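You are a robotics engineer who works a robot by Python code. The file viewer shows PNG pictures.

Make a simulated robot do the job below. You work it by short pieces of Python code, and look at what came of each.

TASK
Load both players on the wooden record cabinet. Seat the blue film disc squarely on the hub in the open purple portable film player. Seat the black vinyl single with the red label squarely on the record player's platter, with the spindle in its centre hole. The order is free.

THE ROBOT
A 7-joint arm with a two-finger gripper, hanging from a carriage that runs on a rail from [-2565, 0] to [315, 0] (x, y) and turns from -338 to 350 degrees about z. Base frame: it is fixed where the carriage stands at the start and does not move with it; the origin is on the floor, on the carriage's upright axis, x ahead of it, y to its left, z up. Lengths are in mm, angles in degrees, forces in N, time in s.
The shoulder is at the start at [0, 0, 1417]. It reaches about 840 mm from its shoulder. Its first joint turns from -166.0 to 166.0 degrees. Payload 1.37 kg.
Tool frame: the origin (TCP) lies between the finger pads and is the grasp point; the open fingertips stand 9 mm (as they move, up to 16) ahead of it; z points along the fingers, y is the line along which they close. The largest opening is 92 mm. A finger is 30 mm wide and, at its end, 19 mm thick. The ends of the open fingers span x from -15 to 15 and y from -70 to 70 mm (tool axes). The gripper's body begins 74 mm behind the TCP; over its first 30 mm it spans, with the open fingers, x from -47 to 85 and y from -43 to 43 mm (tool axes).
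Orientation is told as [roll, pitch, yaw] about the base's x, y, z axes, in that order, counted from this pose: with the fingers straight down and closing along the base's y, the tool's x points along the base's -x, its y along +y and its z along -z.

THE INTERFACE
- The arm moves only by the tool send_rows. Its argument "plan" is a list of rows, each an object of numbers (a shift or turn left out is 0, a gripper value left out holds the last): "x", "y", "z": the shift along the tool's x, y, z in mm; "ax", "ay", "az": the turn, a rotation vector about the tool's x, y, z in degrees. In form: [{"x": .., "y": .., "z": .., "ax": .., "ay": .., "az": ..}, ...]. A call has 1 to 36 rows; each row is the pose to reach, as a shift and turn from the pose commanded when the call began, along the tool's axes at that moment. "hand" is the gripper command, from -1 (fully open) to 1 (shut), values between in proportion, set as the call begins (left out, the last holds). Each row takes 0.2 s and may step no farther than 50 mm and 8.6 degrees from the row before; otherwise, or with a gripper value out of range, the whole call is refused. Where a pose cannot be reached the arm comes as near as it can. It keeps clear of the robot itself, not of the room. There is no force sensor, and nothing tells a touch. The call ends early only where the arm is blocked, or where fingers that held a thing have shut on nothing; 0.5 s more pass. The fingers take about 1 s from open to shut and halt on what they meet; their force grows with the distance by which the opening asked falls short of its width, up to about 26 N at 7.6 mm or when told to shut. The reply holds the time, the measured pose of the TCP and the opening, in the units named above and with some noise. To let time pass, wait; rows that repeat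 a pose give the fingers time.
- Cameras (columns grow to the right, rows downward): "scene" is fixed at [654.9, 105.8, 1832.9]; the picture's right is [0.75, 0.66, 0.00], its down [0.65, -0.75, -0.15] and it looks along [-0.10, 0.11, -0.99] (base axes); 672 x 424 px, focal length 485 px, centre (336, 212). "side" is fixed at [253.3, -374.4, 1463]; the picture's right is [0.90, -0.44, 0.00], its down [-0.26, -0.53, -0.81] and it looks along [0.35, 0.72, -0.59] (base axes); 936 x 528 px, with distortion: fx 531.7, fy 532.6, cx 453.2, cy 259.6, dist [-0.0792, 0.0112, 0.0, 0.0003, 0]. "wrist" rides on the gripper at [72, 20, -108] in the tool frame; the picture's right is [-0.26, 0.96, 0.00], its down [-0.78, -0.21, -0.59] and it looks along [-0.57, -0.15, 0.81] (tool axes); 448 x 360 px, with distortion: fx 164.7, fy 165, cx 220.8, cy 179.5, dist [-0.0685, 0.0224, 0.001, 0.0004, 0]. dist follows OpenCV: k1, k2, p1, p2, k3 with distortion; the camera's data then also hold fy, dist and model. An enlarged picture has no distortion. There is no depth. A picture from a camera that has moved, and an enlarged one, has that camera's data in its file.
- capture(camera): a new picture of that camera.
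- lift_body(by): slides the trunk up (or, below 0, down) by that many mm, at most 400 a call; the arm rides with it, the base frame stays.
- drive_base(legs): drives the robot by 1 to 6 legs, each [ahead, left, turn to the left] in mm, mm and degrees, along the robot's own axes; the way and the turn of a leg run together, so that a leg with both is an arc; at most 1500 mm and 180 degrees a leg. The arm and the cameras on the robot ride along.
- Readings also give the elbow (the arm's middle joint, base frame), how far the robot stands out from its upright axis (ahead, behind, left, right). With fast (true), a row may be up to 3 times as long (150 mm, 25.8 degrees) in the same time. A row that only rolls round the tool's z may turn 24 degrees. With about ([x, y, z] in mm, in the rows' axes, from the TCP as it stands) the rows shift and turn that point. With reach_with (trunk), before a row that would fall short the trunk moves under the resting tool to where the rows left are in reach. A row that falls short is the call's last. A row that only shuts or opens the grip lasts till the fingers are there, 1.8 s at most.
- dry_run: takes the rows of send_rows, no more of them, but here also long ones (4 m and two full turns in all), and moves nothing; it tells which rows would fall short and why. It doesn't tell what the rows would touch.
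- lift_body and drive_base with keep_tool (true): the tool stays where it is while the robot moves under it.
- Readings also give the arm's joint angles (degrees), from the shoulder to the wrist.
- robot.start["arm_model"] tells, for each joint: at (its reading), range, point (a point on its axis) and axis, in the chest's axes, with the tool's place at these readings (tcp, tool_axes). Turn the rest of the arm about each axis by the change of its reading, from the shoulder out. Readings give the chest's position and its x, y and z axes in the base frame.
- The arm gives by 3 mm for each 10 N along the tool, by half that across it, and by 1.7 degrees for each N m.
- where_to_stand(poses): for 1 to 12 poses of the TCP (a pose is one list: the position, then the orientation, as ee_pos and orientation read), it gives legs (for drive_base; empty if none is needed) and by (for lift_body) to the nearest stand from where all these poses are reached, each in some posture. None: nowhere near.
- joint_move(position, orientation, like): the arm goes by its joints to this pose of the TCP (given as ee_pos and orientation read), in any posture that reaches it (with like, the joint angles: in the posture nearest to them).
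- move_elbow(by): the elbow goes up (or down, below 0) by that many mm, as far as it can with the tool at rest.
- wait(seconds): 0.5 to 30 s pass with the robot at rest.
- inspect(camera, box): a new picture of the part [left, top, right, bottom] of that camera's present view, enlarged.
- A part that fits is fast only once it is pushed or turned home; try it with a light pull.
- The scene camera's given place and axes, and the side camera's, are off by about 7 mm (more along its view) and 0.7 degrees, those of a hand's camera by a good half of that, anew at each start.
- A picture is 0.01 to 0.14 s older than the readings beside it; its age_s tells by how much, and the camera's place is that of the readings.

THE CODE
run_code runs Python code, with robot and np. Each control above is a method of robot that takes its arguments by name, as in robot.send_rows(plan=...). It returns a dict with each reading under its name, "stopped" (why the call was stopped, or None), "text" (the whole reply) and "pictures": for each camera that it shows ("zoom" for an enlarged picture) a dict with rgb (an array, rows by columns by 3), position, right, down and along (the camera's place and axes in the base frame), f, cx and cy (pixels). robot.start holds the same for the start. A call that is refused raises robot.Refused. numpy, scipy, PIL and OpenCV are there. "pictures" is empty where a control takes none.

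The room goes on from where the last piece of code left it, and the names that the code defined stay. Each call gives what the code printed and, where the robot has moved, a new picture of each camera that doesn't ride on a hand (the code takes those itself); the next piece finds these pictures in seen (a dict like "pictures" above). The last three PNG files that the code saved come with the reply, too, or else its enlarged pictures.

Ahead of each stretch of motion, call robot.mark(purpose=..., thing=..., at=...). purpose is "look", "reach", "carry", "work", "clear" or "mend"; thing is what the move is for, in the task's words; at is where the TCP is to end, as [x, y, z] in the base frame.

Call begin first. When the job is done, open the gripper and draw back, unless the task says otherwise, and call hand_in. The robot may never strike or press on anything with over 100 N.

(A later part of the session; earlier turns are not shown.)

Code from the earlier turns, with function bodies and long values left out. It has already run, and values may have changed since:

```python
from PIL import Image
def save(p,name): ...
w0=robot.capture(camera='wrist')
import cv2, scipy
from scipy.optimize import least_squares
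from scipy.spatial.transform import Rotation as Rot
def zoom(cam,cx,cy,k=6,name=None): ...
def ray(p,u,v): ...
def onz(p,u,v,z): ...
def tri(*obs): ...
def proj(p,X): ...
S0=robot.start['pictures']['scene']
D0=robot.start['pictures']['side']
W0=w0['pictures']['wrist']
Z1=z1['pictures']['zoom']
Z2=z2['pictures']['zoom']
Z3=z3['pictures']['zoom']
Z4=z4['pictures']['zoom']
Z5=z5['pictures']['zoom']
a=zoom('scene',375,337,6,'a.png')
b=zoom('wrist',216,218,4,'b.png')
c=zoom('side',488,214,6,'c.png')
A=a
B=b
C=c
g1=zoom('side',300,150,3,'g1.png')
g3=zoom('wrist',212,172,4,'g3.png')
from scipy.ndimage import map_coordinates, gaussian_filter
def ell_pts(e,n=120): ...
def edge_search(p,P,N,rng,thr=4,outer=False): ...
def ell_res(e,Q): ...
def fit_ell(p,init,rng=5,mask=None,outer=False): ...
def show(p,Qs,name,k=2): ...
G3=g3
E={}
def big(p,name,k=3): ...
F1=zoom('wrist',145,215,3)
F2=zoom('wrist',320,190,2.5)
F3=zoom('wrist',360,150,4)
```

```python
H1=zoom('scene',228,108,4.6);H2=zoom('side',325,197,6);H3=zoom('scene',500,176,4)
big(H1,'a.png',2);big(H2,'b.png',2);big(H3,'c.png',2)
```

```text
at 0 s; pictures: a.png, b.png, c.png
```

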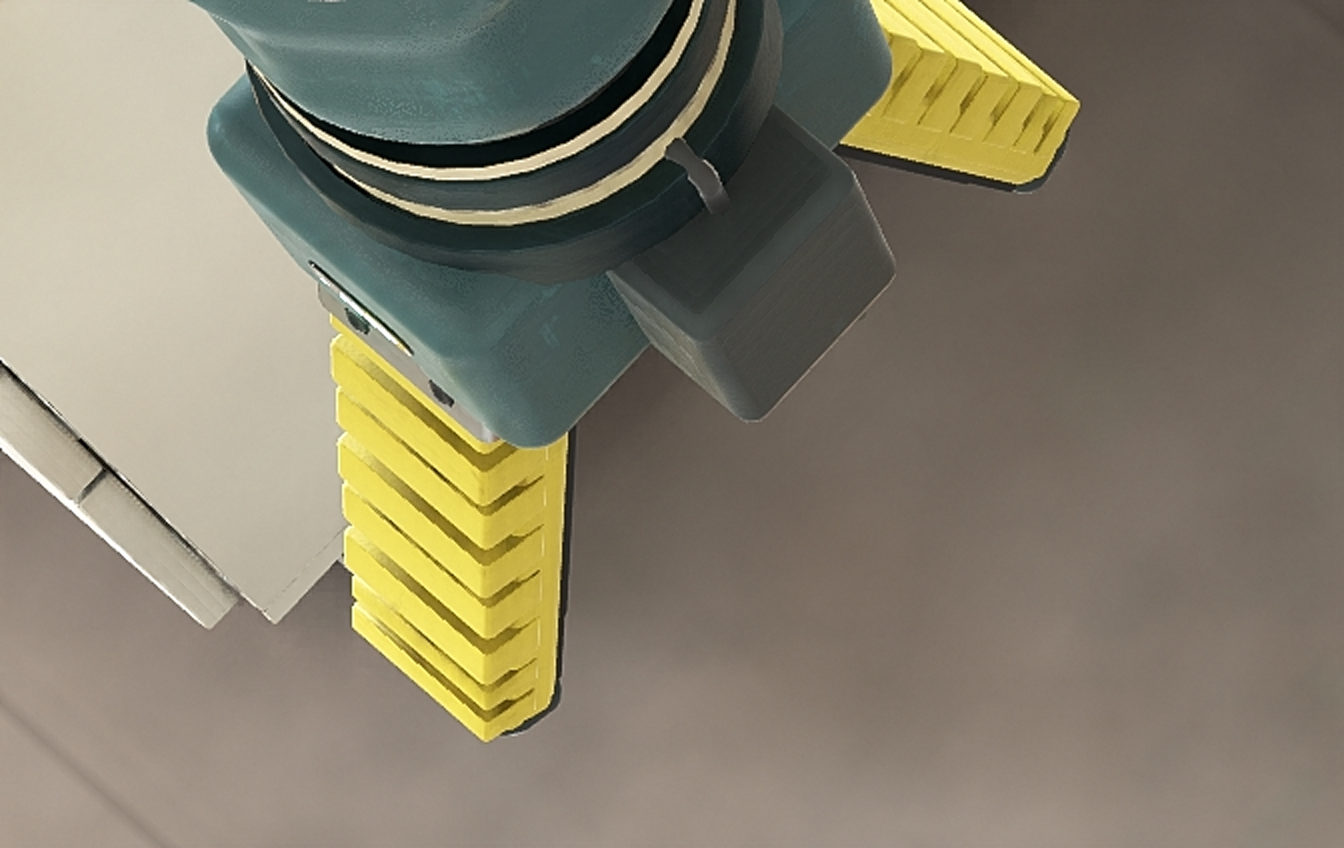

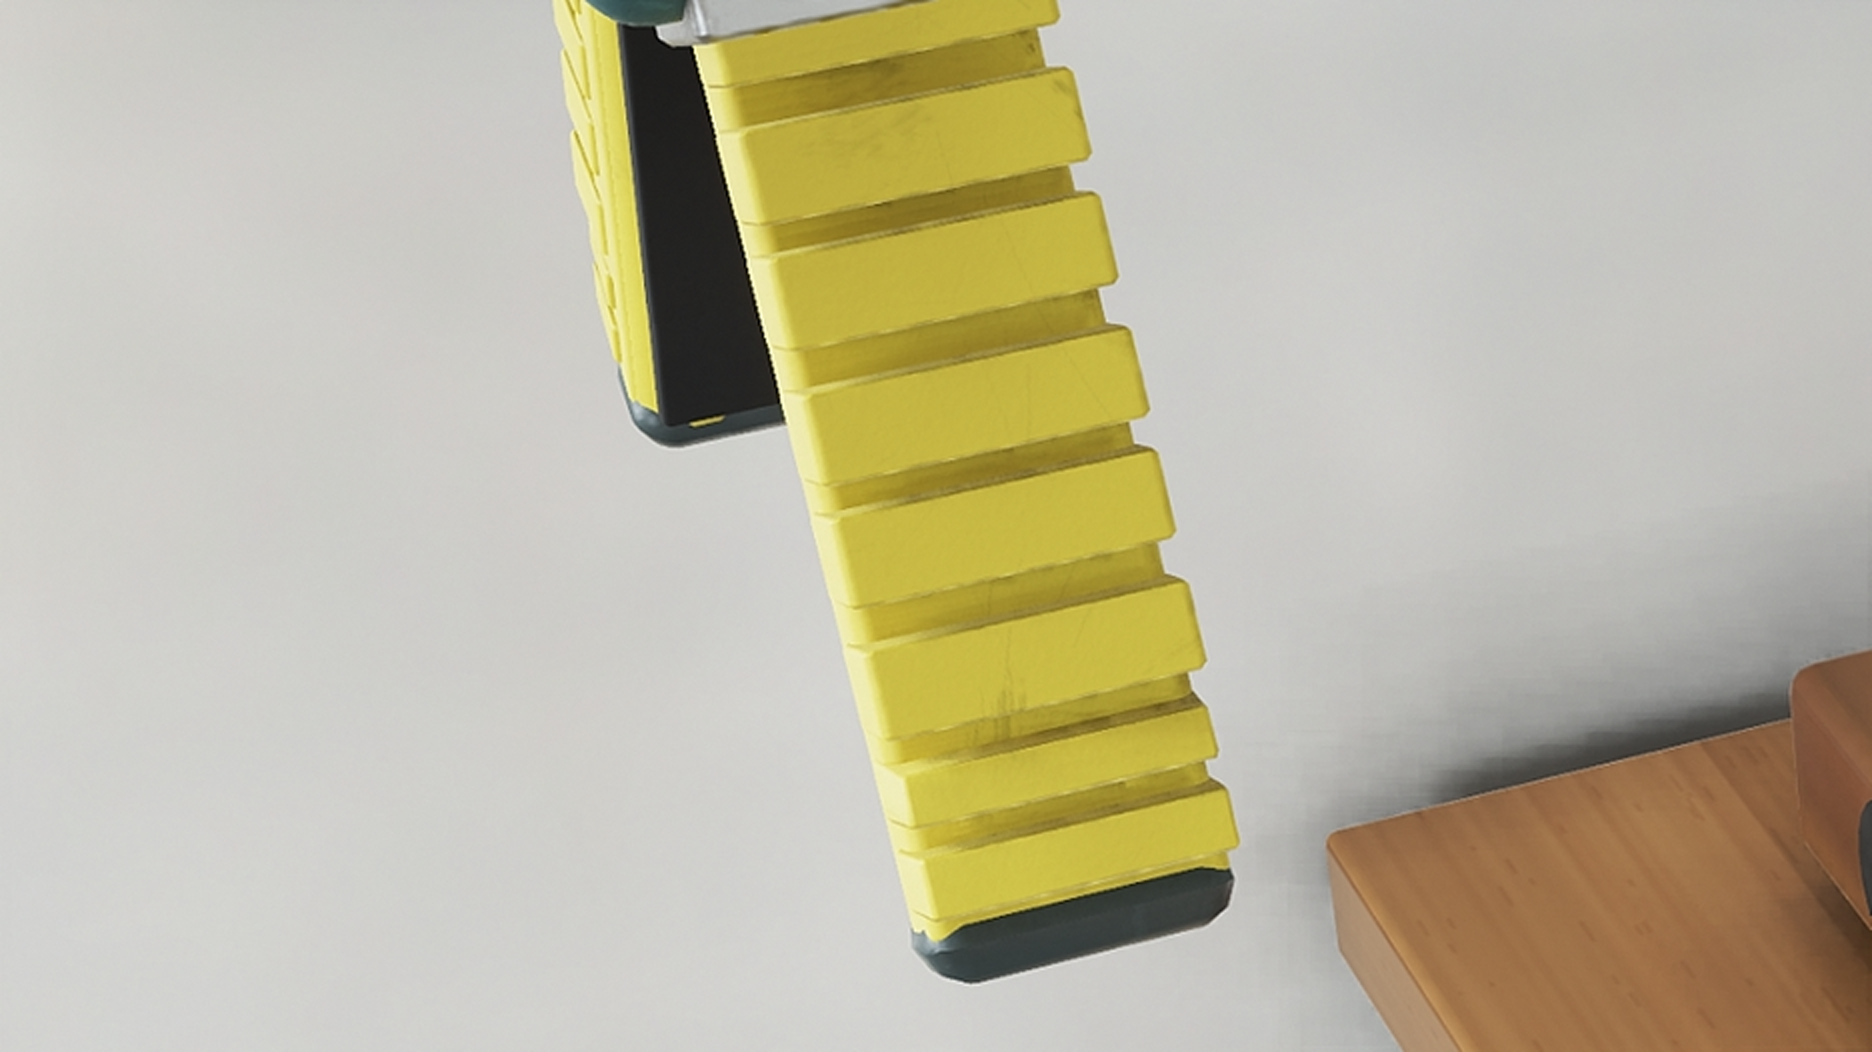

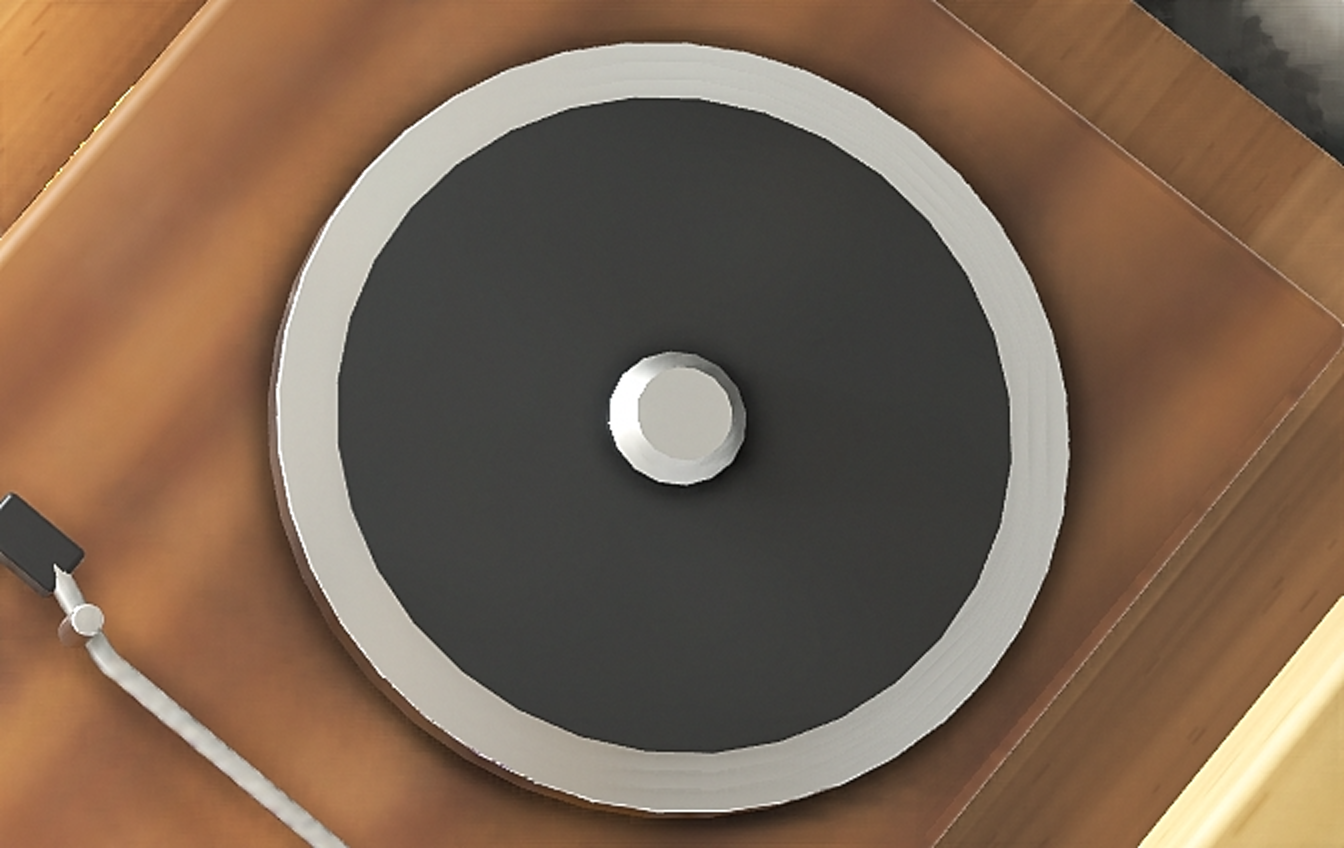

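```python
R0=np.diag([-1.,1,-1])
def Rof(o): return Rot.from_euler('xyz',o,degrees=True).as_matrix()@R0
def oof(R): return Rot.from_matrix(R@R0.T).as_euler('xyz',degrees=True)
def pose(r): return np.array(r['ee_pos'],float),Rof(r['orientation'])
print(w0.keys())
def camR(p): return np.stack([p['right'],p['down'],p['along']],1)
def ctype(p):
    if np.linalg.norm(np.array(p['position'])-S0['position'])<1: return 'scene'
    if np.linalg.norm(np.array(p['position'])-D0['position'])<1: return 'side'
    return 'wrist'
PAR={'scene':np.zeros(6),'side':np.zeros(6),'wrist':np.zeros(6)}
SIG={'scene':np.array([5,5,9,.5,.5,.5]),'side':np.array([5,5,9,.5,.5,.5]),'wrist':np.array([2.5,2.5,4,.3,.3,.3])}
def fix(p,P=None):
    P=P or PAR; d=P[ctype(p)].copy(); Rc=camR(p)
    if 'shot' in p and p['shot'] in P: d=d+P[p['shot']]
    q=dict(p); q['position']=np.array(p['position'])+Rc@d[:3]
    Rn=Rc@Rot.from_rotvec(d[3:],degrees=True).as_matrix(); q['right'],q['down'],q['along']=Rn.T
    return q
def rays(p,Q):
    Q=np.atleast_2d(Q); return ((np.c_[(Q[:,0]-p['cx'])/p['f'],(Q[:,1]-p['cy'])/p.get('fy',p['f']),np.ones(len(Q))])@camR(p).T)
def plane(p,Q,z):
    d=rays(p,Q);o=np.array(p['position']);return o+d*((z-o[2])/d[:,2])[:,None]
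def circ_res(p,Q,c,r,n=np.array([0,0,1.])):
    # Sampson pixel distance to the projected circle
    def F(Q):
        d=rays(p,Q);o=np.array(p['position'])-c;dn=d@n
        return np.sum((o[None]*dn[:,None]-d*(o@n))**2,1)-r*r*dn*dn
    f=F(Q);gx=(F(Q+[.5,0])-F(Q-[.5,0]));gy=(F(Q+[0,.5])-F(Q-[0,.5]))
    return f/np.hypot(gx,gy)
OBS={}
def add_pt(name,p,uv,s=1.0,tag=''):
    OBS[name+':'+ctype(p)+p.get('shot','')+tag]=lambda P:(proj(fix(p,P),P[name])[0]-np.array(uv))/s
def add_circ(name,p,Q,s=0.6,dz=0,tag=''):
    Q=Q[np.linspace(0,len(Q)-1,min(12,len(Q))).astype(int)]
    OBS[name+':'+ctype(p)+p.get('shot','')+tag]=lambda P:circ_res(fix(p,P),Q,P[name][:3]+[0,0,dz],P[name][3])/s
def add_tool(name,sg,T,p,uv,s=1.5):
    OBS[name+str(sg)+ctype(p)+str(np.round(T[0]))]=lambda P:(proj(fix({k:v for k,v in p.items() if k!='shot'},P),T[0]+T[1]@(P[name]*sg))[0]-np.array(uv))/s
def solve(verbose=True,keys=None):
    ks=list(PAR);ix=np.cumsum([0]+[len(PAR[k]) for k in ks])
    un=lambda x:{k:x[ix[i]:ix[i+1]] for i,k in enumerate(ks)}
    def f(x):
        P=un(x);return np.concatenate([P[k]/SIG[k] for k in SIG]+[np.atleast_1d(o(P)) for o in OBS.values()])
    r=least_squares(f,np.concatenate([np.array(PAR[k],float) for k in ks]),loss='soft_l1',f_scale=2,x_scale='jac',max_nfev=25)
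    PAR.update(un(r.x));sd=un(np.sqrt(np.diag(np.linalg.pinv(r.jac.T@r.jac))))
    if verbose:
        for k in (keys or ks): print(k,PAR[k],'+-',sd[k])
        print('big:',{k:round(float(np.abs(o(PAR)).max()),1) for k,o in OBS.items() if np.abs(o(PAR)).max()>2})
T0=pose(w0) if 'ee_pos' in w0 else pose(robot.start)
print(T0, F1['position'],F2['position'],G3['position'],W0['position'])
PAR.update(vin=np.array([585,185,790,87.5]),lab=np.array([585,185,790,44.]),dvd0=np.array([588,5,790,60.]),mat=np.array([764,500,850,87.]),
  led=np.array([695,160,805.]),play=np.array([695,0,805.]),corner=np.array([521,708,785.]),n45=np.array([650,570,835.]),rib=np.array([15,70,0.]),screw=np.array([9,40,-70.]),dvdc=np.array([588,5,790.]))
for k,p in (('s',Z1),('d',Z3),('w',G3)):
    add_circ('vin',p,E[k+'v'][1],1.0);add_circ('lab',p,E[k+'l'][1],.5)
    if k!='d': add_circ('dvd0',p,E[k+'d'][1],.8)
OBS['dvdc']=lambda P:(P['dvdc']-P['dvd0'][:3])/0.3
add_pt('dvdc',Z3,(569.7,361.8),.7)
E['sm']=fit_ell(H3,((337.5,212),(337,328),0));E['dm']=fit_ell(C,[(231,270),(465,154),(701,280),(470,400),(300,355),(640,195)],6)
add_circ('mat',H3,E['sm'][1]);add_circ('mat',C,E['dm'][1])
add_pt('led',Z1,(976.5/2,518.5/2),.5);add_pt('led',Z3,(1152.5/2,199.5/2),.5);add_pt('led',G3,(905.5/3,881/3),.4)
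add_pt('play',Z2,(169,205));add_pt('play',G3,(417/3,986/3))
add_pt('corner',H2,(1329/2,835/2),2);add_pt('corner',F3,(1286/3,94/3),1);add_pt('corner',S0,(463,49),1)
add_pt('n45',F3,(729/3,802/3),.7);add_pt('n45',C,(111,265),1.2);add_pt('n45',Z4,(331.5,86),.7)
add_tool('rib',np.array([1,-1,1]),T0,H2,(930/2,912/2),3);add_tool('rib',np.array([-1,-1,1]),T0,H2,(1238/2,846/2),3)
add_tool('rib',np.array([1,-1,1]),T0,H1,(353/2,627/2));add_tool('rib',np.array([-1,-1,1]),T0,H1,(486/2,741/2));add_tool('rib',np.array([-1,1,1]),T0,H1,(1080/2,103/2))
add_tool('rib',np.array([1,-1,1]),T0,F1,(535/3,238/3));add_tool('rib',np.array([1,1,1]),T0,F2,(712/3,135/3))
add_tool('screw',np.array([1,-1,1]),T0,g1,(515.5,272));add_tool('screw',np.array([-1,-1,1]),T0,g1,(559,263.5))
add_tool('screw',np.array([1,-1,1]),T0,H1,(357/2,320/2));add_tool('screw',np.array([-1,-1,1]),T0,H1,(441/2,394/2))
OBS['level']=lambda P:np.array([(P['lab'][2]-P['dvd0'][2]-0.8)/.7,(P['lab'][2]-P['corner'][2]-2.5)/1.])
solve()
```

```text
dict_keys(['stopped', 'text', 'taken', 'pictures'])
(array([ 359.3,  203.4, 1140.2]), array([[-1.,  0.,  0.],
       [ 0.,  1.,  0.],
       [-0.,  0., -1.]])) [ 286.5  223.  1249.1] [ 286.5  223.  1249.1] [ 286.5  223.  1249.1] [ 286.5  223.  1249.1]
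scene [ 2.85  0.26 -2.78 -0.32 -0.7   0.23] +- [2.49 2.3  6.2  0.12 0.16 0.14]
side [ 2.23 -2.7   0.92  0.13  0.05  0.27] +- [1.95 3.15 5.52 0.08 0.12 0.11]
wrist [-0.94  2.3   9.3   0.23 -0.18 -0.15] +- [0.45 2.07 2.73 0.11 0.13 0.13]
vin [582.4  175.15 798.73  88.38] +- [2.16 0.95 5.55 0.81]
lab [582.33 175.15 799.84  44.49] +- [2.15 0.92 5.52 0.41]
dvd0 [584.2   -2.6  799.78  60.53] +- [2.19 2.04 5.54 0.56]
mat [759.71 483.36 860.65  85.69] +- [3.8  2.82 5.14 0.78]
led [690.21 149.71 816.38] +- [3.09 1.17 5.43]
play [691.91  -6.91 818.91] +- [3.19 2.25 5.62]
corner [520.46 682.51 796.83] +- [2.15 4.85 5.63]
n45 [654.09 564.71 847.37] +- [3.01 3.6  5.29]
rib [14.71 70.92 -5.8 ] +- [0.28 0.67 3.51]
screw [  8.29  40.63 -87.44] +- [0.26 0.6  3.36]
dvdc [584.2   -2.56 799.8 ] +- [2.21 2.05 5.54]
big: {}
at 0 s; pictures: none, as the robot has not moved
```

```python
OBS['sizes']=lambda P:np.array([(P['dvd0'][3]-60)/.25,(P['vin'][3]-87.6)/.4])
solve(keys=['scene','side','wrist','vin','dvd0','mat','rib','screw'])
def ontool(p,T,uv,x=14.7):
    o,d=ray(fix({k:v for k,v in p.items() if k!='shot'}),*uv);o=T[1].T@(o-T[0]);d=T[1].T@d;return o+d*(x-o[0])/d[0]
for n,uv in dict(tip1=(715,143),tip2=(660,158),tip3=(605,200),padtip=(738,170),padbase=(777,955),padface=(765,170),padfb=(830,965),rib0=(535,238),rib2=(498,345),rib5=(385,820),rib6=(320,1040)).items(): print('L',n,ontool(F1,T0,np.array(uv)/3))
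for n,uv in dict(tip0=(480,150),tip1=(520,122),tip2=(600,120),tip3=(640,130),padtip=(490,175),padbase=(392,955),padface=(467,178),padfb=(342,948),rib0=(712,135),rib2=(745,228),rib5=(853,680),rib6=(918,890)).items(): print('R',n,ontool(F2,T0,np.array(uv)/3))
S,D,Wf=fix(S0),fix(D0),fix(W0)
zt=PAR['dvd0'][2]-1.5
print('edge',[onz(fix(Z1),*q,zt) for q in [(119,358),(297,153),(434,0)]])
print('wardrobe floor corner',onz(Wf,530/3,338/3,60),onz(S,228,311,0),onz(S,0,361,1000),onz(S,0,361,1200))
for z in (800,1000,1200): print('side sil',onz(D,630,0,z+200),onz(D,539,527,z))
o,d1=ray(S,228,311);_,d2=ray(S,0,361);n1=np.cross(d1,d2)
o2,e1=ray(D,630,0);_,e2=ray(D,539,527);n2=np.cross(e1,e2)
o3,f1=ray(Wf,530/3,336/3);_,f2=ray(Wf,0,545/3);n3=np.cross(f1,f2)
o4,f1=ray(fix(F1),640/3,0);_,f2=ray(fix(F1),0,718/3);n4=np.cross(f1,f2)
for n,oo in ((n1,o),(n2,o2),(n3,o3),(n4,o4)): n=n/np.linalg.norm(n);print(n,n@oo)
print('shelf',[onz(S,*q,1350) for q in [(672,88),(402,424)]],[onz(D,*q,1350) for q in [(490,0),(625,37)]])
print('low cab',tri((S,84,61),(D,52,321)))
print('hub',tri((fix(A),336,210),(fix(B),226.5,187.5)))
```

```text
scene [ 1.94 -0.88  1.59 -0.3  -0.72  0.23] +- [2.24 1.95 4.01 0.12 0.15 0.14]
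side [ 1.07 -4.06  5.27  0.13  0.04  0.27] +- [1.47 2.93 2.83 0.08 0.12 0.11]
wrist [-0.94  2.89  9.31  0.23 -0.18 -0.15] +- [0.45 2.07 2.85 0.11 0.13 0.13]
vin [580.62 175.35 802.52  87.69] +- [0.96 0.92 3.91 0.29]
dvd0 [582.43  -1.03 803.56  60.05] +- [1.03 1.11 3.9  0.19]
mat [756.56 481.22 863.94  85.03] +- [1.63 1.57 3.87 0.3 ]
rib [14.61 70.4  -6.84] +- [0.25 0.37 3.5 ]
screw [  8.23  40.33 -87.83] +- [0.25 0.5  3.5 ]
big: {}
L tip1 [ 14.7  -56.99   2.98]
L tip2 [ 14.7  -62.42   2.63]
L tip3 [ 14.7  -65.3   -2.94]
L padtip [ 14.7  -52.18  -3.24]
L padbase [ 14.7  -22.   -73.77]
L padface [ 14.7  -49.15  -4.4 ]
L padfb [ 14.7  -19.3  -74.51]
L rib0 [ 14.7  -70.19  -6.85]
L rib2 [ 14.7  -64.92 -22.38]
L rib5 [ 14.7  -47.64 -63.87]
L rib6 [ 14.7  -43.78 -74.75]
R tip0 [14.7  54.14  0.53]
R tip1 [14.7  59.1   4.29]
R tip2 [14.7  64.67  0.76]
R tip3 [14.7  66.37 -2.99]
R padtip [14.7  53.1  -4.74]
R padbase [ 14.7   23.54 -74.32]
R padface [14.7  51.3  -4.29]
R padfb [ 14.7   21.57 -73.68]
R rib0 [14.7  70.28 -6.96]
R rib2 [ 14.7   64.84 -22.44]
R rib5 [ 14.7   48.09 -63.93]
R rib6 [ 14.7   44.31 -74.61]
edge [array([518.71, -98.5 , 802.06]), array([517.22, 114.43, 802.06]), array([518.63, 281.6 , 802.06])]
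wardrobe floor corner [ 485.6  -155.55   60.  ] [ 401.56 -248.66    0.  ] [ 307.2  -365.32 1000.  ] [ 391.02 -251.49 1200.  ]
side sil [2229.86 1717.17 1000.  ] [ 499.99 -117.15  800.  ]
side sil [1378.02  816.37 1200.  ] [ 426.76 -193.08 1000.  ]
side sil [ 526.17  -84.44 1400.  ] [ 353.53 -269.   1200.  ]
[-0.8   0.6  -0.01] -470.4756977646028
[-0.73  0.69 -0.01] -448.5507835596226
[-0.99 -0.06 -0.14] -474.9116364320082
[-0.89 -0.45  0.01] -355.1700877565814
shelf [array([ 782.46,  482.  , 1350.  ]), array([ 783.95,   45.33, 1350.  ])] [array([ 586.21,  204.54, 1350.  ]), array([ 608.65,    1.65, 1350.  ])]
low cab (array([  95.61,  105.52, 1124.45]), [26.3, 26.3])
hub (array([776.07,  69.77, 819.81]), [0.1, 0.1])
at 0 s; pictures: none, as the robot has not moved
```

```python
AM=robot.start['arm_model']
def Rt(pitch,yaw=0,roll=0):
    # fingers point along heading yaw, pitched down; tool y is 'up'
    base=np.array([[0,0,1],[1,0,0],[0,1,0.]])
    return Rot.from_euler('ZYX',[yaw,pitch,roll],degrees=True).as_matrix()@base
def fk(q):
    R=np.eye(3);t=np.zeros(3);pts=[]
    for i in range(7):
        p=np.array(AM['point'][i]);pts.append(R@p+t)
        Ri=Rot.from_rotvec(np.array(AM['axis'][i])*np.radians(q[i]-AM['at'][i])).as_matrix()
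        t=R@(p-Ri@p)+t;R=R@Ri
    return R@np.array(AM['tcp'])+t,R@np.array(AM['tool_axes']).T,np.array(pts)
LO,HI=np.array(AM['range']).T
def ik(p,R,q0):
    def f(q):
        a,b,_=fk(q);return np.r_[a-p,Rot.from_matrix(b@R.T).as_rotvec(degrees=True)*3,(q-q0)*.02,(q-(LO+HI)/2)/(HI-LO)*.6]
    r=least_squares(f,np.clip(q0,LO+.1,HI-.1),bounds=(LO,HI));return r.x,np.linalg.norm(r.fun[:6])
keyposes=[([582,0,816],Rt(90)),([550,0,816],Rt(90)),([500,0,860],Rt(45)),([462,0,800],Rt(0)),([492,0,800],Rt(0)),([560,20,880],Rt(8)),([718,70,850],Rt(15)),([715,70,850],Rt(50)),([776,70,840],Rt(90)),([600,130,900],Rt(45)),([462,175,801],Rt(0,0)),([494,175,801],Rt(0,0)),([540,250,930],Rt(0,10)),([680,440,890],Rt(8,30)),([670,435,890],Rt(50,30))]
print(robot.where_to_stand(poses=[list(map(float,p))+list(map(float,oof(R))) for p,R in [keyposes[i] for i in (0,3,6,8,10,13,14)]])['text'])
for sh in ([200,0,1180],[190,0,1120]):
    q=np.array(AM['at']);print(sh)
    for p,R in keyposes:
        q,e=ik(np.array(p)-sh,R,q);print(p,q.round(),round(e,1),'elbow',(fk(q)[2][3]+sh).round())
```

```text
legs: [[311.4, 0.0, 0.0]]
by: -200.0
[200, 0, 1180]
[582, 0, 816] [  -9.  -25.   87.   44.    0. -105.   99.] 0.0 elbow [286.  14. 996.]
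[550, 0, 816] [ -10.  -35.   89.   54.    0. -107.  100.] 0.0 elbow [255.  10. 988.]
[500, 0, 860] [-24. -66.  49. 122. -18. -64. 116.] 0.0 elbow [ 58. -62. 957.]
[462, 0, 800] [ 19. -41. -12. 115. -50.  38. 133.] 34.0 elbow [  4.  67. 942.]
[492, 0, 800] [-23. -55.  14. 118.  63.  26.  29.] 0.1 elbow [ 14. -79. 949.]
[560, 20, 880] [  4. -66.  49. 107. 164.   7. -75.] 18.7 elbow [ 46.  10. 957.]
[718, 70, 850] [ -2. -48.  94.  36. 164.   8. -74.] 0.2 elbow [222.   1. 994.]
[715, 70, 850] [ -8. -28.  95.  33. 164.  60. -76.] 27.2 elbow [ 282.   11. 1013.]
[776, 70, 840] [ -7.  63. -12.  53. 164. 103. -87.] 46.9 elbow [ 479.   35. 1036.]
[600, 130, 900] [-19.   7. -10. 143. 164.  96. -78.] 8.7 elbow [243.  15. 868.]
[462, 175, 801] [-77. -17. -21. 130.  90.  77.  -2.] 0.0 elbow [ 175. -112.  887.]
[494, 175, 801] [-68. -17. -18. 128.  91.  68.  -3.] 0.0 elbow [159. -98. 883.]
[540, 250, 930] [-54. -14.  -6. 138. 116.  51. -38.] 0.0 elbow [167. -46. 870.]
[680, 440, 890] [-42.  23.  -8.  91. 154.  27. -65.] 0.0 elbow [303.  92. 897.]
[670, 435, 890] [-42.  20.  74.   2. 164.  57. -72.] 16.5 elbow [ 352.  139. 1078.]
[190, 0, 1120]
[582, 0, 816] [  -9.  -20.   91.   42.    0. -113.   99.] 0.0 elbow [295.  16. 956.]
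[550, 0, 816] [ -10.  -30.   94.   51.    0. -115.  100.] 0.0 elbow [265.  13. 948.]
[500, 0, 860] [-22. -66.  60. 124. -16. -76. 110.] 0.0 elbow [ 74. -48. 898.]
[462, 0, 800] [ 15. -44. -12. 128. -59.  27. 145.] 30.3 elbow [-22.  59. 894.]
[492, 0, 800] [  6. -39. -13. 128. -57.  16. 145.] 29.6 elbow [ -8.  21. 875.]
[560, 20, 880] [-23. -34.   2. 134. -49. -30. 138.] 0.0 elbow [ 64. -53. 839.]
[718, 70, 850] [-22.  -2.   7. 105. -33. -41. 122.] 0.0 elbow [228.  15. 812.]
[715, 70, 850] [-19.  12.  20.  98. -12. -91. 105.] 0.0 elbow [326.  47. 853.]
[776, 70, 840] [ -13.   64.    1.   40.    0. -105.  103.] 0.0 elbow [ 480.   65. 1019.]
[600, 130, 900] [ -38.    5.   15.  124.  -27. -103.  112.] 0.0 elbow [267.  60. 829.]
[462, 175, 801] [-76. -19. -13. 121. -83. -77. 172.] 33.4 elbow [165. -98. 821.]
[494, 175, 801] [-67. -17. -13. 119. -82. -67. 172.] 29.8 elbow [153. -85. 818.]
[540, 250, 930] [-62.  -8.  -3. 121. -75. -55. 155.] 0.0 elbow [182. -15. 806.]
[680, 440, 890] [-53.  27.  -5.  80. -50. -30. 139.] 0.0 elbow [287. 128. 849.]
[670, 435, 890] [-52.  43.   6.  73. -14. -83. 109.] 0.0 elbow [340. 194. 928.]
at 0 s; pictures: scene, side
```

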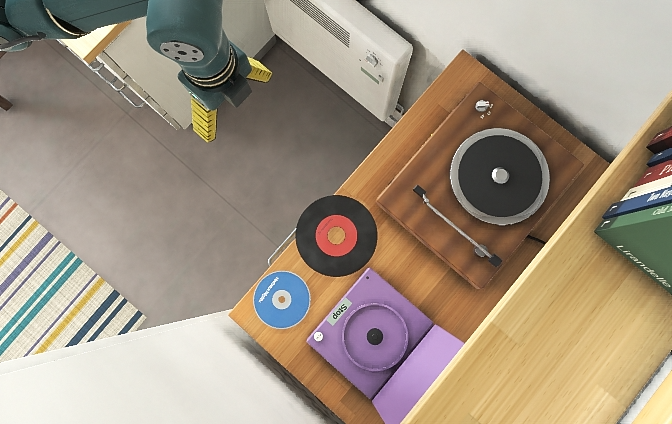

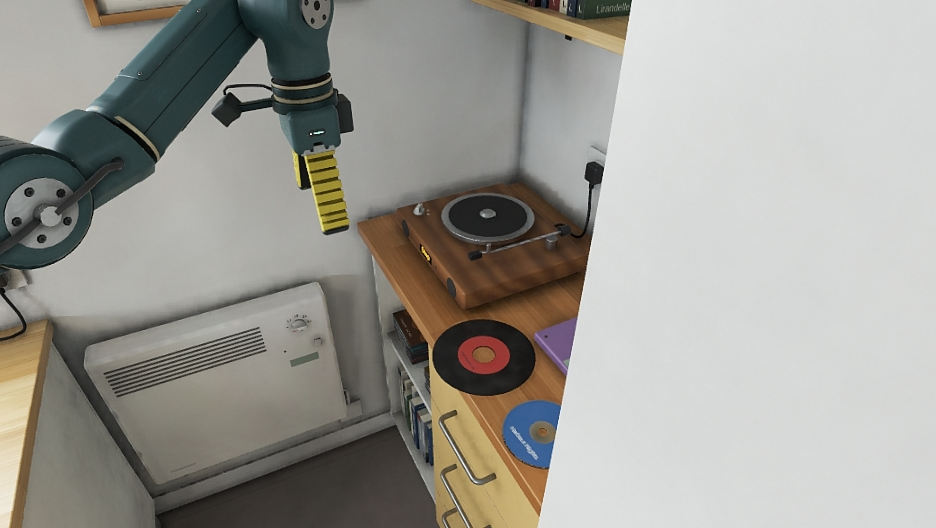

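```python
from scipy.spatial.transform import Slerp
def sim(seq,q,show_=True):
    out=[]
    for (p0,Ra,s0),(p1,Rb,s1) in zip(seq[:-1],seq[1:]):
        sl=Slerp([0,1],Rot.from_matrix([Ra,Rb]));em=0;j6=999
        for t in np.linspace(0,1,7)[1:]:
            sh=np.array(s0)*(1-t)+np.array(s1)*t
            q,e=ik(np.array(p0)*(1-t)+np.array(p1)*t-sh,sl(t).as_matrix(),q);em=max(em,e);j6=min(j6,abs(q[5]))
        pts=fk(q)[2]+sh
        a=pts[4];w=pts[5]
        q2=q.copy();q2[4]+=180;fe=(fk(q2)[2][5]+sh+w)/2
        if show_: print(p1,q.round(),'err',round(em,1),'minj6',round(j6),'elb',pts[3].round(),'fore',fe.round())
    return q
for roll,zs in ((180,1170),(0,1050),(0,1200)):
    print(roll,zs);s0=[0,0,zs];s1=[220,0,zs]
    seq=[([359,203,1140-1417+zs],R0,s0),([582,0,816],Rt(90,0,roll),s0),([550,0,816],Rt(90,0,roll),s0),([490,0,850],Rt(45,0,roll),s0),([462,0,800],Rt(0,0,roll),s0),([492,0,800],Rt(0,0,roll),s0),([498,70,880],Rt(15,0,roll),s0),([718,70,880],Rt(15,0,roll),s1),([718,70,850],Rt(15,0,roll),s1),([715,70,850],Rt(50,0,roll),s1),([776,70,840],Rt(90,0,roll),s1),([600,130,900],Rt(45,0,roll),s1),([462,175,801],Rt(0,0,roll),s1),([494,175,801],Rt(0,0,roll),s1),([520,250,950],Rt(0,10,roll),s1),([671,463,890],Rt(8,12,roll),s1),([660,460,890],Rt(50,12,roll),s1)]
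    sim(seq,np.array(AM['at']))
print(robot.dry_run(plan=[dict(x=-100,y=-100,z=100,az=-90)])['text'])
```

```text
180 1170
[582, 0, 816] [ -6.  55.  20.  14.   0. -90. -84.] err 0.0 minj6 90 elb [ 286.   30. 1075.] fore [ 576.   60. 1039.]
[550, 0, 816] [ -6.  38.  33.  29.   0. -99. -84.] err 0.0 minj6 92 elb [ 252.   28. 1027.] fore [ 543.   60. 1039.]
[490, 0, 850] [-10. -19.  47.  88.  -8. -72. -80.] err 0.0 minj6 72 elb [ 53.  10. 902.] fore [ 325.   60. 1000.]
[462, 0, 800] [ -11.  -52.   75.   52.   38.   19. -127.] err 2.4 minj6 1 elb [-28.  -6. 944.] fore [239.  48. 836.]
[492, 0, 800] [ -10.  -43.   68.   53.   41.   15. -130.] err 0.0 minj6 15 elb [ -6.  -1. 930.] fore [269.  46. 839.]
[498, 70, 880] [ -14.  -56.   95.   48.   84.   12. -172.] err 42.5 minj6 8 elb [ -4.  -1. 984.] fore [277.  69. 933.]
[718, 70, 880] [ -14.  -56.   95.   48.   84.   12. -172.] err 42.5 minj6 12 elb [216.  -1. 984.] fore [497.  69. 933.]
[718, 70, 850] [ -14.  -53.   95.   42.   85.   13. -172.] err 40.9 minj6 13 elb [224.   1. 984.] fore [501.  72. 918.]
[715, 70, 850] [ -12.  -51.   95.   36.   88.    8. -172.] err 130.7 minj6 8 elb [232.   3. 984.] fore [508.  59. 901.]
[776, 70, 840] [-13.  44.  45.   2.   0. -91. -77.] err 195.2 minj6 3 elb [ 478.   61. 1092.] fore [ 762.  129. 1063.]
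[600, 130, 900] [-42. -49.  75.  88. -29. -79. -51.] err 0.0 minj6 79 elb [208. -11. 943.] fore [ 416.  177. 1031.]
[462, 175, 801] [-83. -43.  32.  77. -93. -83.  24.] err 0.0 minj6 65 elb [ 207. -100.  896.] fore [239. 150. 746.]
[494, 175, 801] [-71. -40.  29.  78. -98. -73.  24.] err 0.0 minj6 73 elb [189. -91. 891.] fore [271. 150. 746.]
[520, 250, 950] [-70. -41.  43.  93. -87. -60.  -6.] err 0.0 minj6 60 elb [199. -58. 898.] fore [299. 218. 890.]
[671, 463, 890] [-61.  21.  22.  40. -86. -49.   3.] err 0.0 minj6 49 elb [310. 163. 934.] fore [447. 412. 861.]
[660, 460, 890] [-61.  30.  36.  35. -30. -75. -40.] err 0.0 minj6 51 elb [ 335.  206. 1006.] fore [ 477.  461. 1031.]
0 1050
[582, 0, 816] [  -6.   58.   32.   14.    0. -104.   96.] err 0.0 minj6 104 elb [ 286.   30. 1002.] fore [ 576.   60. 1039.]
[550, 0, 816] [  -6.   43.   42.   28.    0. -113.   96.] err 0.0 minj6 106 elb [263.  29. 957.] fore [ 543.   60. 1039.]
[490, 0, 850] [-10. -11.  58.  90.  -7. -92.  97.] err 0.0 minj6 92 elb [105.  19. 815.] fore [ 327.   60. 1002.]
[462, 0, 800] [ -9. -23.  15. 107. -49. -13. 139.] err 0.1 minj6 13 elb [-50.  -8. 748.] fore [239.  40. 755.]
[492, 0, 800] [ -9. -20.  19. 100. -46. -13. 135.] err 0.0 minj6 13 elb [-21.  -3. 747.] fore [269.  43. 757.]
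[498, 70, 880] [-24. -18.  41. 102. -29. -56. 114.] err 0.0 minj6 20 elb [ 42.  19. 772.] fore [276. 125. 914.]
[718, 70, 880] [-24. -17.  40. 103. -29. -56. 114.] err 0.0 minj6 56 elb [263.  19. 772.] fore [496. 125. 914.]
[718, 70, 850] [-24. -18.  37. 102. -31. -51. 117.] err 0.0 minj6 51 elb [250.  13. 765.] fore [495. 124. 881.]
[715, 70, 850] [-21.  -0.  50.  88. -13. -99. 104.] err 0.0 minj6 60 elb [352.  50. 821.] fore [ 560.  129. 1011.]
[776, 70, 840] [ -13.   50.   35.   30.    0. -115.  103.] err 0.0 minj6 105 elb [491.  64. 972.] fore [ 762.  129. 1063.]
[600, 130, 900] [ -42.  -22.   69.   98.  -29. -106.  114.] err 0.0 minj6 106 elb [278.  52. 824.] fore [ 425.  185. 1040.]
[462, 175, 801] [-84. -20. -12. 129. -88. -85. 172.] err 7.6 minj6 79 elb [ 210. -107.  753.] fore [238. 185. 750.]
[494, 175, 801] [-75. -19. -13. 128. -87. -75. 172.] err 7.3 minj6 75 elb [193. -99. 752.] fore [270. 184. 748.]
[520, 250, 950] [-74.  -9.  12. 128. -72. -71. 136.] err 0.0 minj6 70 elb [225.  19. 742.] fore [293. 253. 907.]
[671, 463, 890] [-63.  32.   6.  69. -68. -57. 154.] err 0.0 minj6 57 elb [312. 184. 816.] fore [442. 442. 868.]
[660, 460, 890] [-61.  48.  18.  57. -29. -93. 130.] err 0.0 minj6 63 elb [352. 237. 912.] fore [ 481.  469. 1036.]
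0 1200
[582, 0, 816] [ -6.  59.  12.  15.   0. -85.  96.] err 0.0 minj6 85 elb [ 290.   30. 1100.] fore [ 576.   60. 1039.]
[550, 0, 816] [ -6.  38.  27.  30.   0. -96.  96.] err 0.0 minj6 87 elb [ 252.   28. 1046.] fore [ 543.   60. 1039.]
[490, 0, 850] [-10. -18.  42.  88.  -8. -68. 100.] err 0.0 minj6 68 elb [ 46.   8. 924.] fore [ 325.   59. 1000.]
[462, 0, 800] [-11. -42.  58.  59.  38.  19.  54.] err 11.9 minj6 1 elb [-28.  -6. 945.] fore [239.  48. 836.]
[492, 0, 800] [-10. -34.  52.  60.  40.  15.  51.] err 0.0 minj6 15 elb [ -5.  -1. 933.] fore [269.  47. 838.]
[498, 70, 880] [ -3. -55.  95.  45. 164.  10. -74.] err 1.3 minj6 2 elb [  -0.   -0. 1014.] fore [287.  13. 954.]
[718, 70, 880] [ -3. -55.  95.  45. 164.  10. -74.] err 0.9 minj6 10 elb [ 220.   -0. 1014.] fore [507.  13. 954.]
[718, 70, 850] [ -2. -49.  86.  47. 164.   8. -73.] err 0.5 minj6 8 elb [222.   0. 994.] fore [507.  12. 924.]
[715, 70, 850] [ -8. -35.  95.  38. 164.  58. -75.] err 26.0 minj6 14 elb [ 282.    9. 1025.] fore [ 573.   49. 1029.]
[776, 70, 840] [ -8.  47.  39.   2. 164.  88. -82.] err 48.0 minj6 64 elb [ 489.   35. 1117.] fore [ 776.   73. 1071.]
[600, 130, 900] [-19. -66.  93.  81. 164.  66. -70.] err 44.4 minj6 66 elb [ 182.  -13. 1014.] fore [ 455.   80. 1072.]
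[462, 175, 801] [-84. -47.  39.  90.  89.  84.   8.] err 0.0 minj6 53 elb [ 210. -100.  934.] fore [239. 183. 861.]
[494, 175, 801] [-74. -45.  37.  91.  88.  74.   7.] err 0.0 minj6 74 elb [194. -92. 930.] fore [271. 182. 861.]
[520, 250, 950] [-66. -50.  52. 107. 102.  58. -22.] err 0.0 minj6 58 elb [187. -73. 945.] fore [ 304.  189. 1006.]
[671, 463, 890] [-58.  15.  31.  53. 109.  49. -19.] err 0.0 minj6 49 elb [313. 150. 966.] fore [467. 399. 977.]
[660, 460, 890] [-49.  27.  38.  43. 156.  76. -54.] err 0.0 minj6 52 elb [ 368.  171. 1026.] fore [ 557.  388. 1084.]
every row is in reach
at 0 s; pictures: scene, side
```

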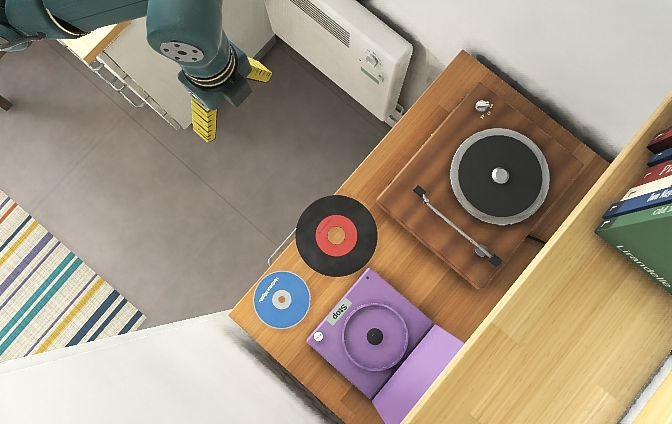

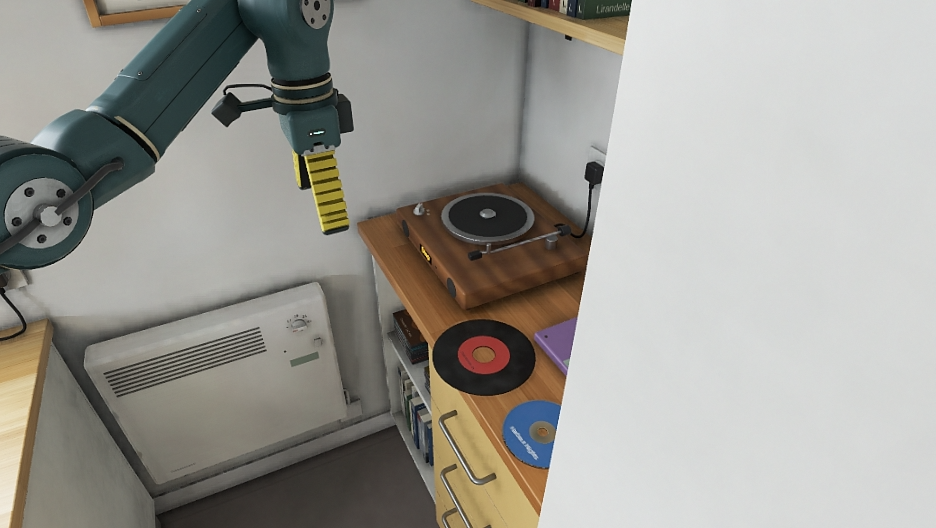

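```python
def RR(pitch,yaw=0): return Rt(pitch,yaw,180)
zs=1100;s0=[0,0,zs];s1=[215,0,zs];su=[0,0,1417]
seq=[([359,203,1140],R0,su),([582,0,1165],RR(90,-20),su),([582,0,848],RR(90,-20),s0),([582,0,816],RR(90,-20),s0),([550,8,816],RR(90,-20),s0),([490,30,850],RR(45,-20),s0),([462,40,800],RR(0,-20),s0),([492,29,800],RR(0,-20),s0),([480,70,880],RR(15,0),s0),([695,70,880],RR(15,0),s1),([718,70,850],RR(15,0),s1),([715,70,850],RR(50,0),s1),([776,70,840],RR(90,0),s1),([600,130,900],RR(45,0),s1),([462,175,801],RR(0,0),s1),([494,175,801],RR(0,0),s1),([520,250,950],RR(0,10),s1),([671,463,890],RR(8,12),s1),([660,460,890],RR(50,12),s1)]
sim(seq,np.array(AM['at']))
print('low cab floor',onz(S,185,130,0),[onz(S,84,61,z) for z in (700,900)])
from scipy.special import comb
CMD=[np.array([358.7,202.6,1140.4]),R0.copy()]
def rows_of(poses):
    rows=[]
    for p,R in poses:
        d=CMD[1].T@(np.array(p)-CMD[0]);a=Rot.from_matrix(CMD[1].T@R).as_rotvec(degrees=True)
        rows.append(dict(zip(('x','y','z','ax','ay','az'),[round(float(v),3) for v in (*d,*a)])))
    return rows
def bez(P,t):
    P=np.array(P,float);n=len(P)-1
    return sum(comb(n,i)*t**i*(1-t)**(n-i)*P[i] for i in range(n+1))
def sample(fun,v=32,w=7,nmin=2):
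    ts=np.linspace(0,1,201);ps=[fun(t) for t in ts]
    ds=[max(np.linalg.norm(b[0]-a[0])/v,np.degrees(Rot.from_matrix(a[1].T@b[1]).magnitude())/w,1e-9) for a,b in zip(ps[:-1],ps[1:])]
    s=np.r_[0,np.cumsum(ds)];n=max(nmin,1)
    while True:
        k=np.arange(1,n+1);sp=np.minimum(1,np.minimum(k/2.5,(n+1-k)/3.))
        if sp.sum()>=s[-1]: break
        n+=1
    return [fun(t) for t in np.interp(np.cumsum(sp)/sp.sum()*s[-1],s,ts)]
def curve(pts,R1=None,v=32,w=7,rt=(0,1),start=None,nmin=2):
    p0,Ra=start or CMD
    sl=Slerp([0,1],Rot.from_matrix([Ra,Ra if R1 is None else R1]))
    return sample(lambda t:(bez([p0]+list(pts),t),sl(float(np.clip(bez(rt,t),0,1))).as_matrix()),v,w,nmin)
LOG=[]
def go(poses,hand=None):
    kw={} if hand is None else dict(hand=float(hand))
    r=robot.send_rows(plan=rows_of(poses),**kw)
    if r['stopped']: print('STOPPED',r['text']);CMD[:]=pose(r)
    else: CMD[:]=[np.array(poses[-1][0],float),poses[-1][1]]
    p,R=pose(r);LOG.append(r)
    print('t',r['t'],'pos',p,'dev',p-CMD[0],'rot dev',Rot.from_matrix(R@CMD[1].T).as_rotvec(degrees=True),'w',r['width'],'q',r['joint angles'],'chest',r['chest position'])
    return r
path=curve([[582,-1,1168]],RR(90,-20))
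print(len(path),robot.dry_run(plan=rows_of(path))['text'])
```

```text
[582, 0, 1165] [  -6.   56.   32.   14.    0. -102.  -64.] err 0.0 minj6 102 elb [ 285.   30. 1360.] fore [ 576.   60. 1388.]
[582, 0, 848] [  -6.   56.   28.   21.    0. -105.  -64.] err 0.0 minj6 103 elb [ 287.   30. 1031.] fore [ 576.   60. 1071.]
[582, 0, 816] [  -6.   55.   23.   25.    0. -102.  -64.] err 0.0 minj6 102 elb [ 285.   30. 1011.] fore [ 576.   60. 1039.]
[550, 8, 816] [  -7.   41.   32.   38.    0. -110.  -63.] err 0.0 minj6 104 elb [260.  32. 970.] fore [ 543.   68. 1039.]
[490, 30, 850] [-22.  -6.  43.  88. -29. -89. -57.] err 0.0 minj6 89 elb [ 99.  41. 843.] fore [337. 139. 984.]
[462, 40, 800] [-24. -17.  15.  88. -94. -44.   5.] err 0.0 minj6 44 elb [-13.  -6. 794.] fore [251. 111. 740.]
[492, 29, 800] [-19. -13.  17.  82. -95. -40.   6.] err 0.0 minj6 40 elb [  9.   3. 795.] fore [280.  99. 740.]
[480, 70, 880] [-25. -31.  48.  95. -36. -45. -56.] err 0.0 minj6 36 elb [ -0.  -0. 827.] fore [256. 120. 905.]
[695, 70, 880] [-25. -29.  45.  97. -35. -45. -57.] err 0.0 minj6 45 elb [216.   0. 824.] fore [471. 120. 906.]
[718, 70, 850] [-23. -24.  40.  91. -36. -40. -54.] err 0.0 minj6 40 elb [229.   6. 818.] fore [494. 119. 874.]
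[715, 70, 850] [-20.  -8.  54.  81. -13. -89. -74.] err 0.0 minj6 49 elb [321.  40. 862.] fore [ 559.  128. 1010.]
[776, 70, 840] [ -13.   48.   29.   33.    0. -110.  -77.] err 0.0 minj6 95 elb [484.  63. 996.] fore [ 762.  129. 1063.]
[600, 130, 900] [ -41.  -17.   49.  109.  -29. -102.  -64.] err 0.0 minj6 102 elb [265.  44. 837.] fore [ 424.  184. 1039.]
[462, 175, 801] [-82. -36.  15. 103. -91. -82.   8.] err 0.0 minj6 74 elb [ 199. -114.  816.] fore [239. 167. 741.]
[494, 175, 801] [-71. -36.  18. 101. -93. -72.   8.] err 0.0 minj6 72 elb [ 180. -103.  816.] fore [271. 166. 741.]
[520, 250, 950] [-71. -31.  36. 108. -78. -64. -26.] err 0.0 minj6 64 elb [205. -30. 815.] fore [296. 237. 896.]
[671, 463, 890] [-62.  23.  21.  52. -75. -52. -14.] err 0.0 minj6 52 elb [306. 171. 868.] fore [444. 430. 863.]
[660, 460, 890] [-60.  38.  31.  44. -29. -84. -46.] err 0.0 minj6 56 elb [340. 221. 954.] fore [ 479.  466. 1034.]
low cab floor [-201.46  152.86    0.  ] [array([-188.25,  100.17,  700.  ]), array([-39.09, 101.53, 900.  ])]
12 every row is in reach
at 0 s; pictures: scene, side
```

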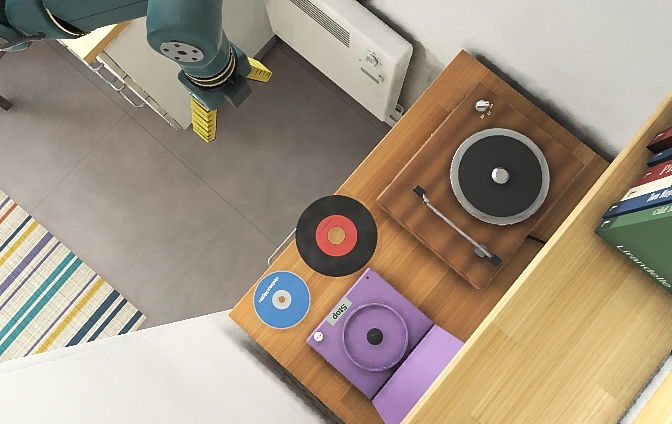

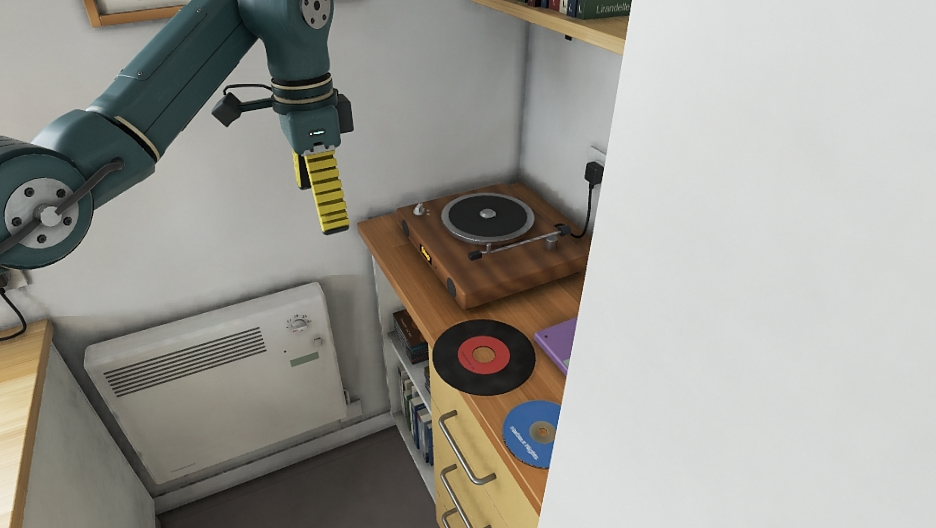

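```python
robot.mark(purpose='reach',thing='blue film disc',at=[582,-1,818])
r=go(path,hand=1)
SH={}
def shot(name,r):
    SH[name]=pose(r);PAR[name]=np.zeros(6);SIG[name]=np.array([.5,.5,.5,.1,.1,.1])
    w=robot.capture(camera='wrist')['pictures']['wrist'];w['shot']=name;return w
def wz(w,X,k,name=None,s=3):
    u,v=proj(fix(w),X)[0];p=zoom('wrist',u,v,k);p['shot']=w['shot']
    if name: big(p,name,s)
    return p
W1=shot('k1',r);big(W1,'a.png')
W1a=wz(W1,[660,100,805],3,'b.png')
```

```text
t 3.2 pos [ 584.     0.6 1166.7] dev [ 2.   1.6 -1.3] rot dev [-0.06  0.13  0.1 ] w 0.1 q [-5.9, 57.9, 30.3, 13.9, 0.1, -102.2, -64.2] chest [-0.9, -0.5, 1417.1]
at 3 s; pictures: scene, side, a.png, b.png
```

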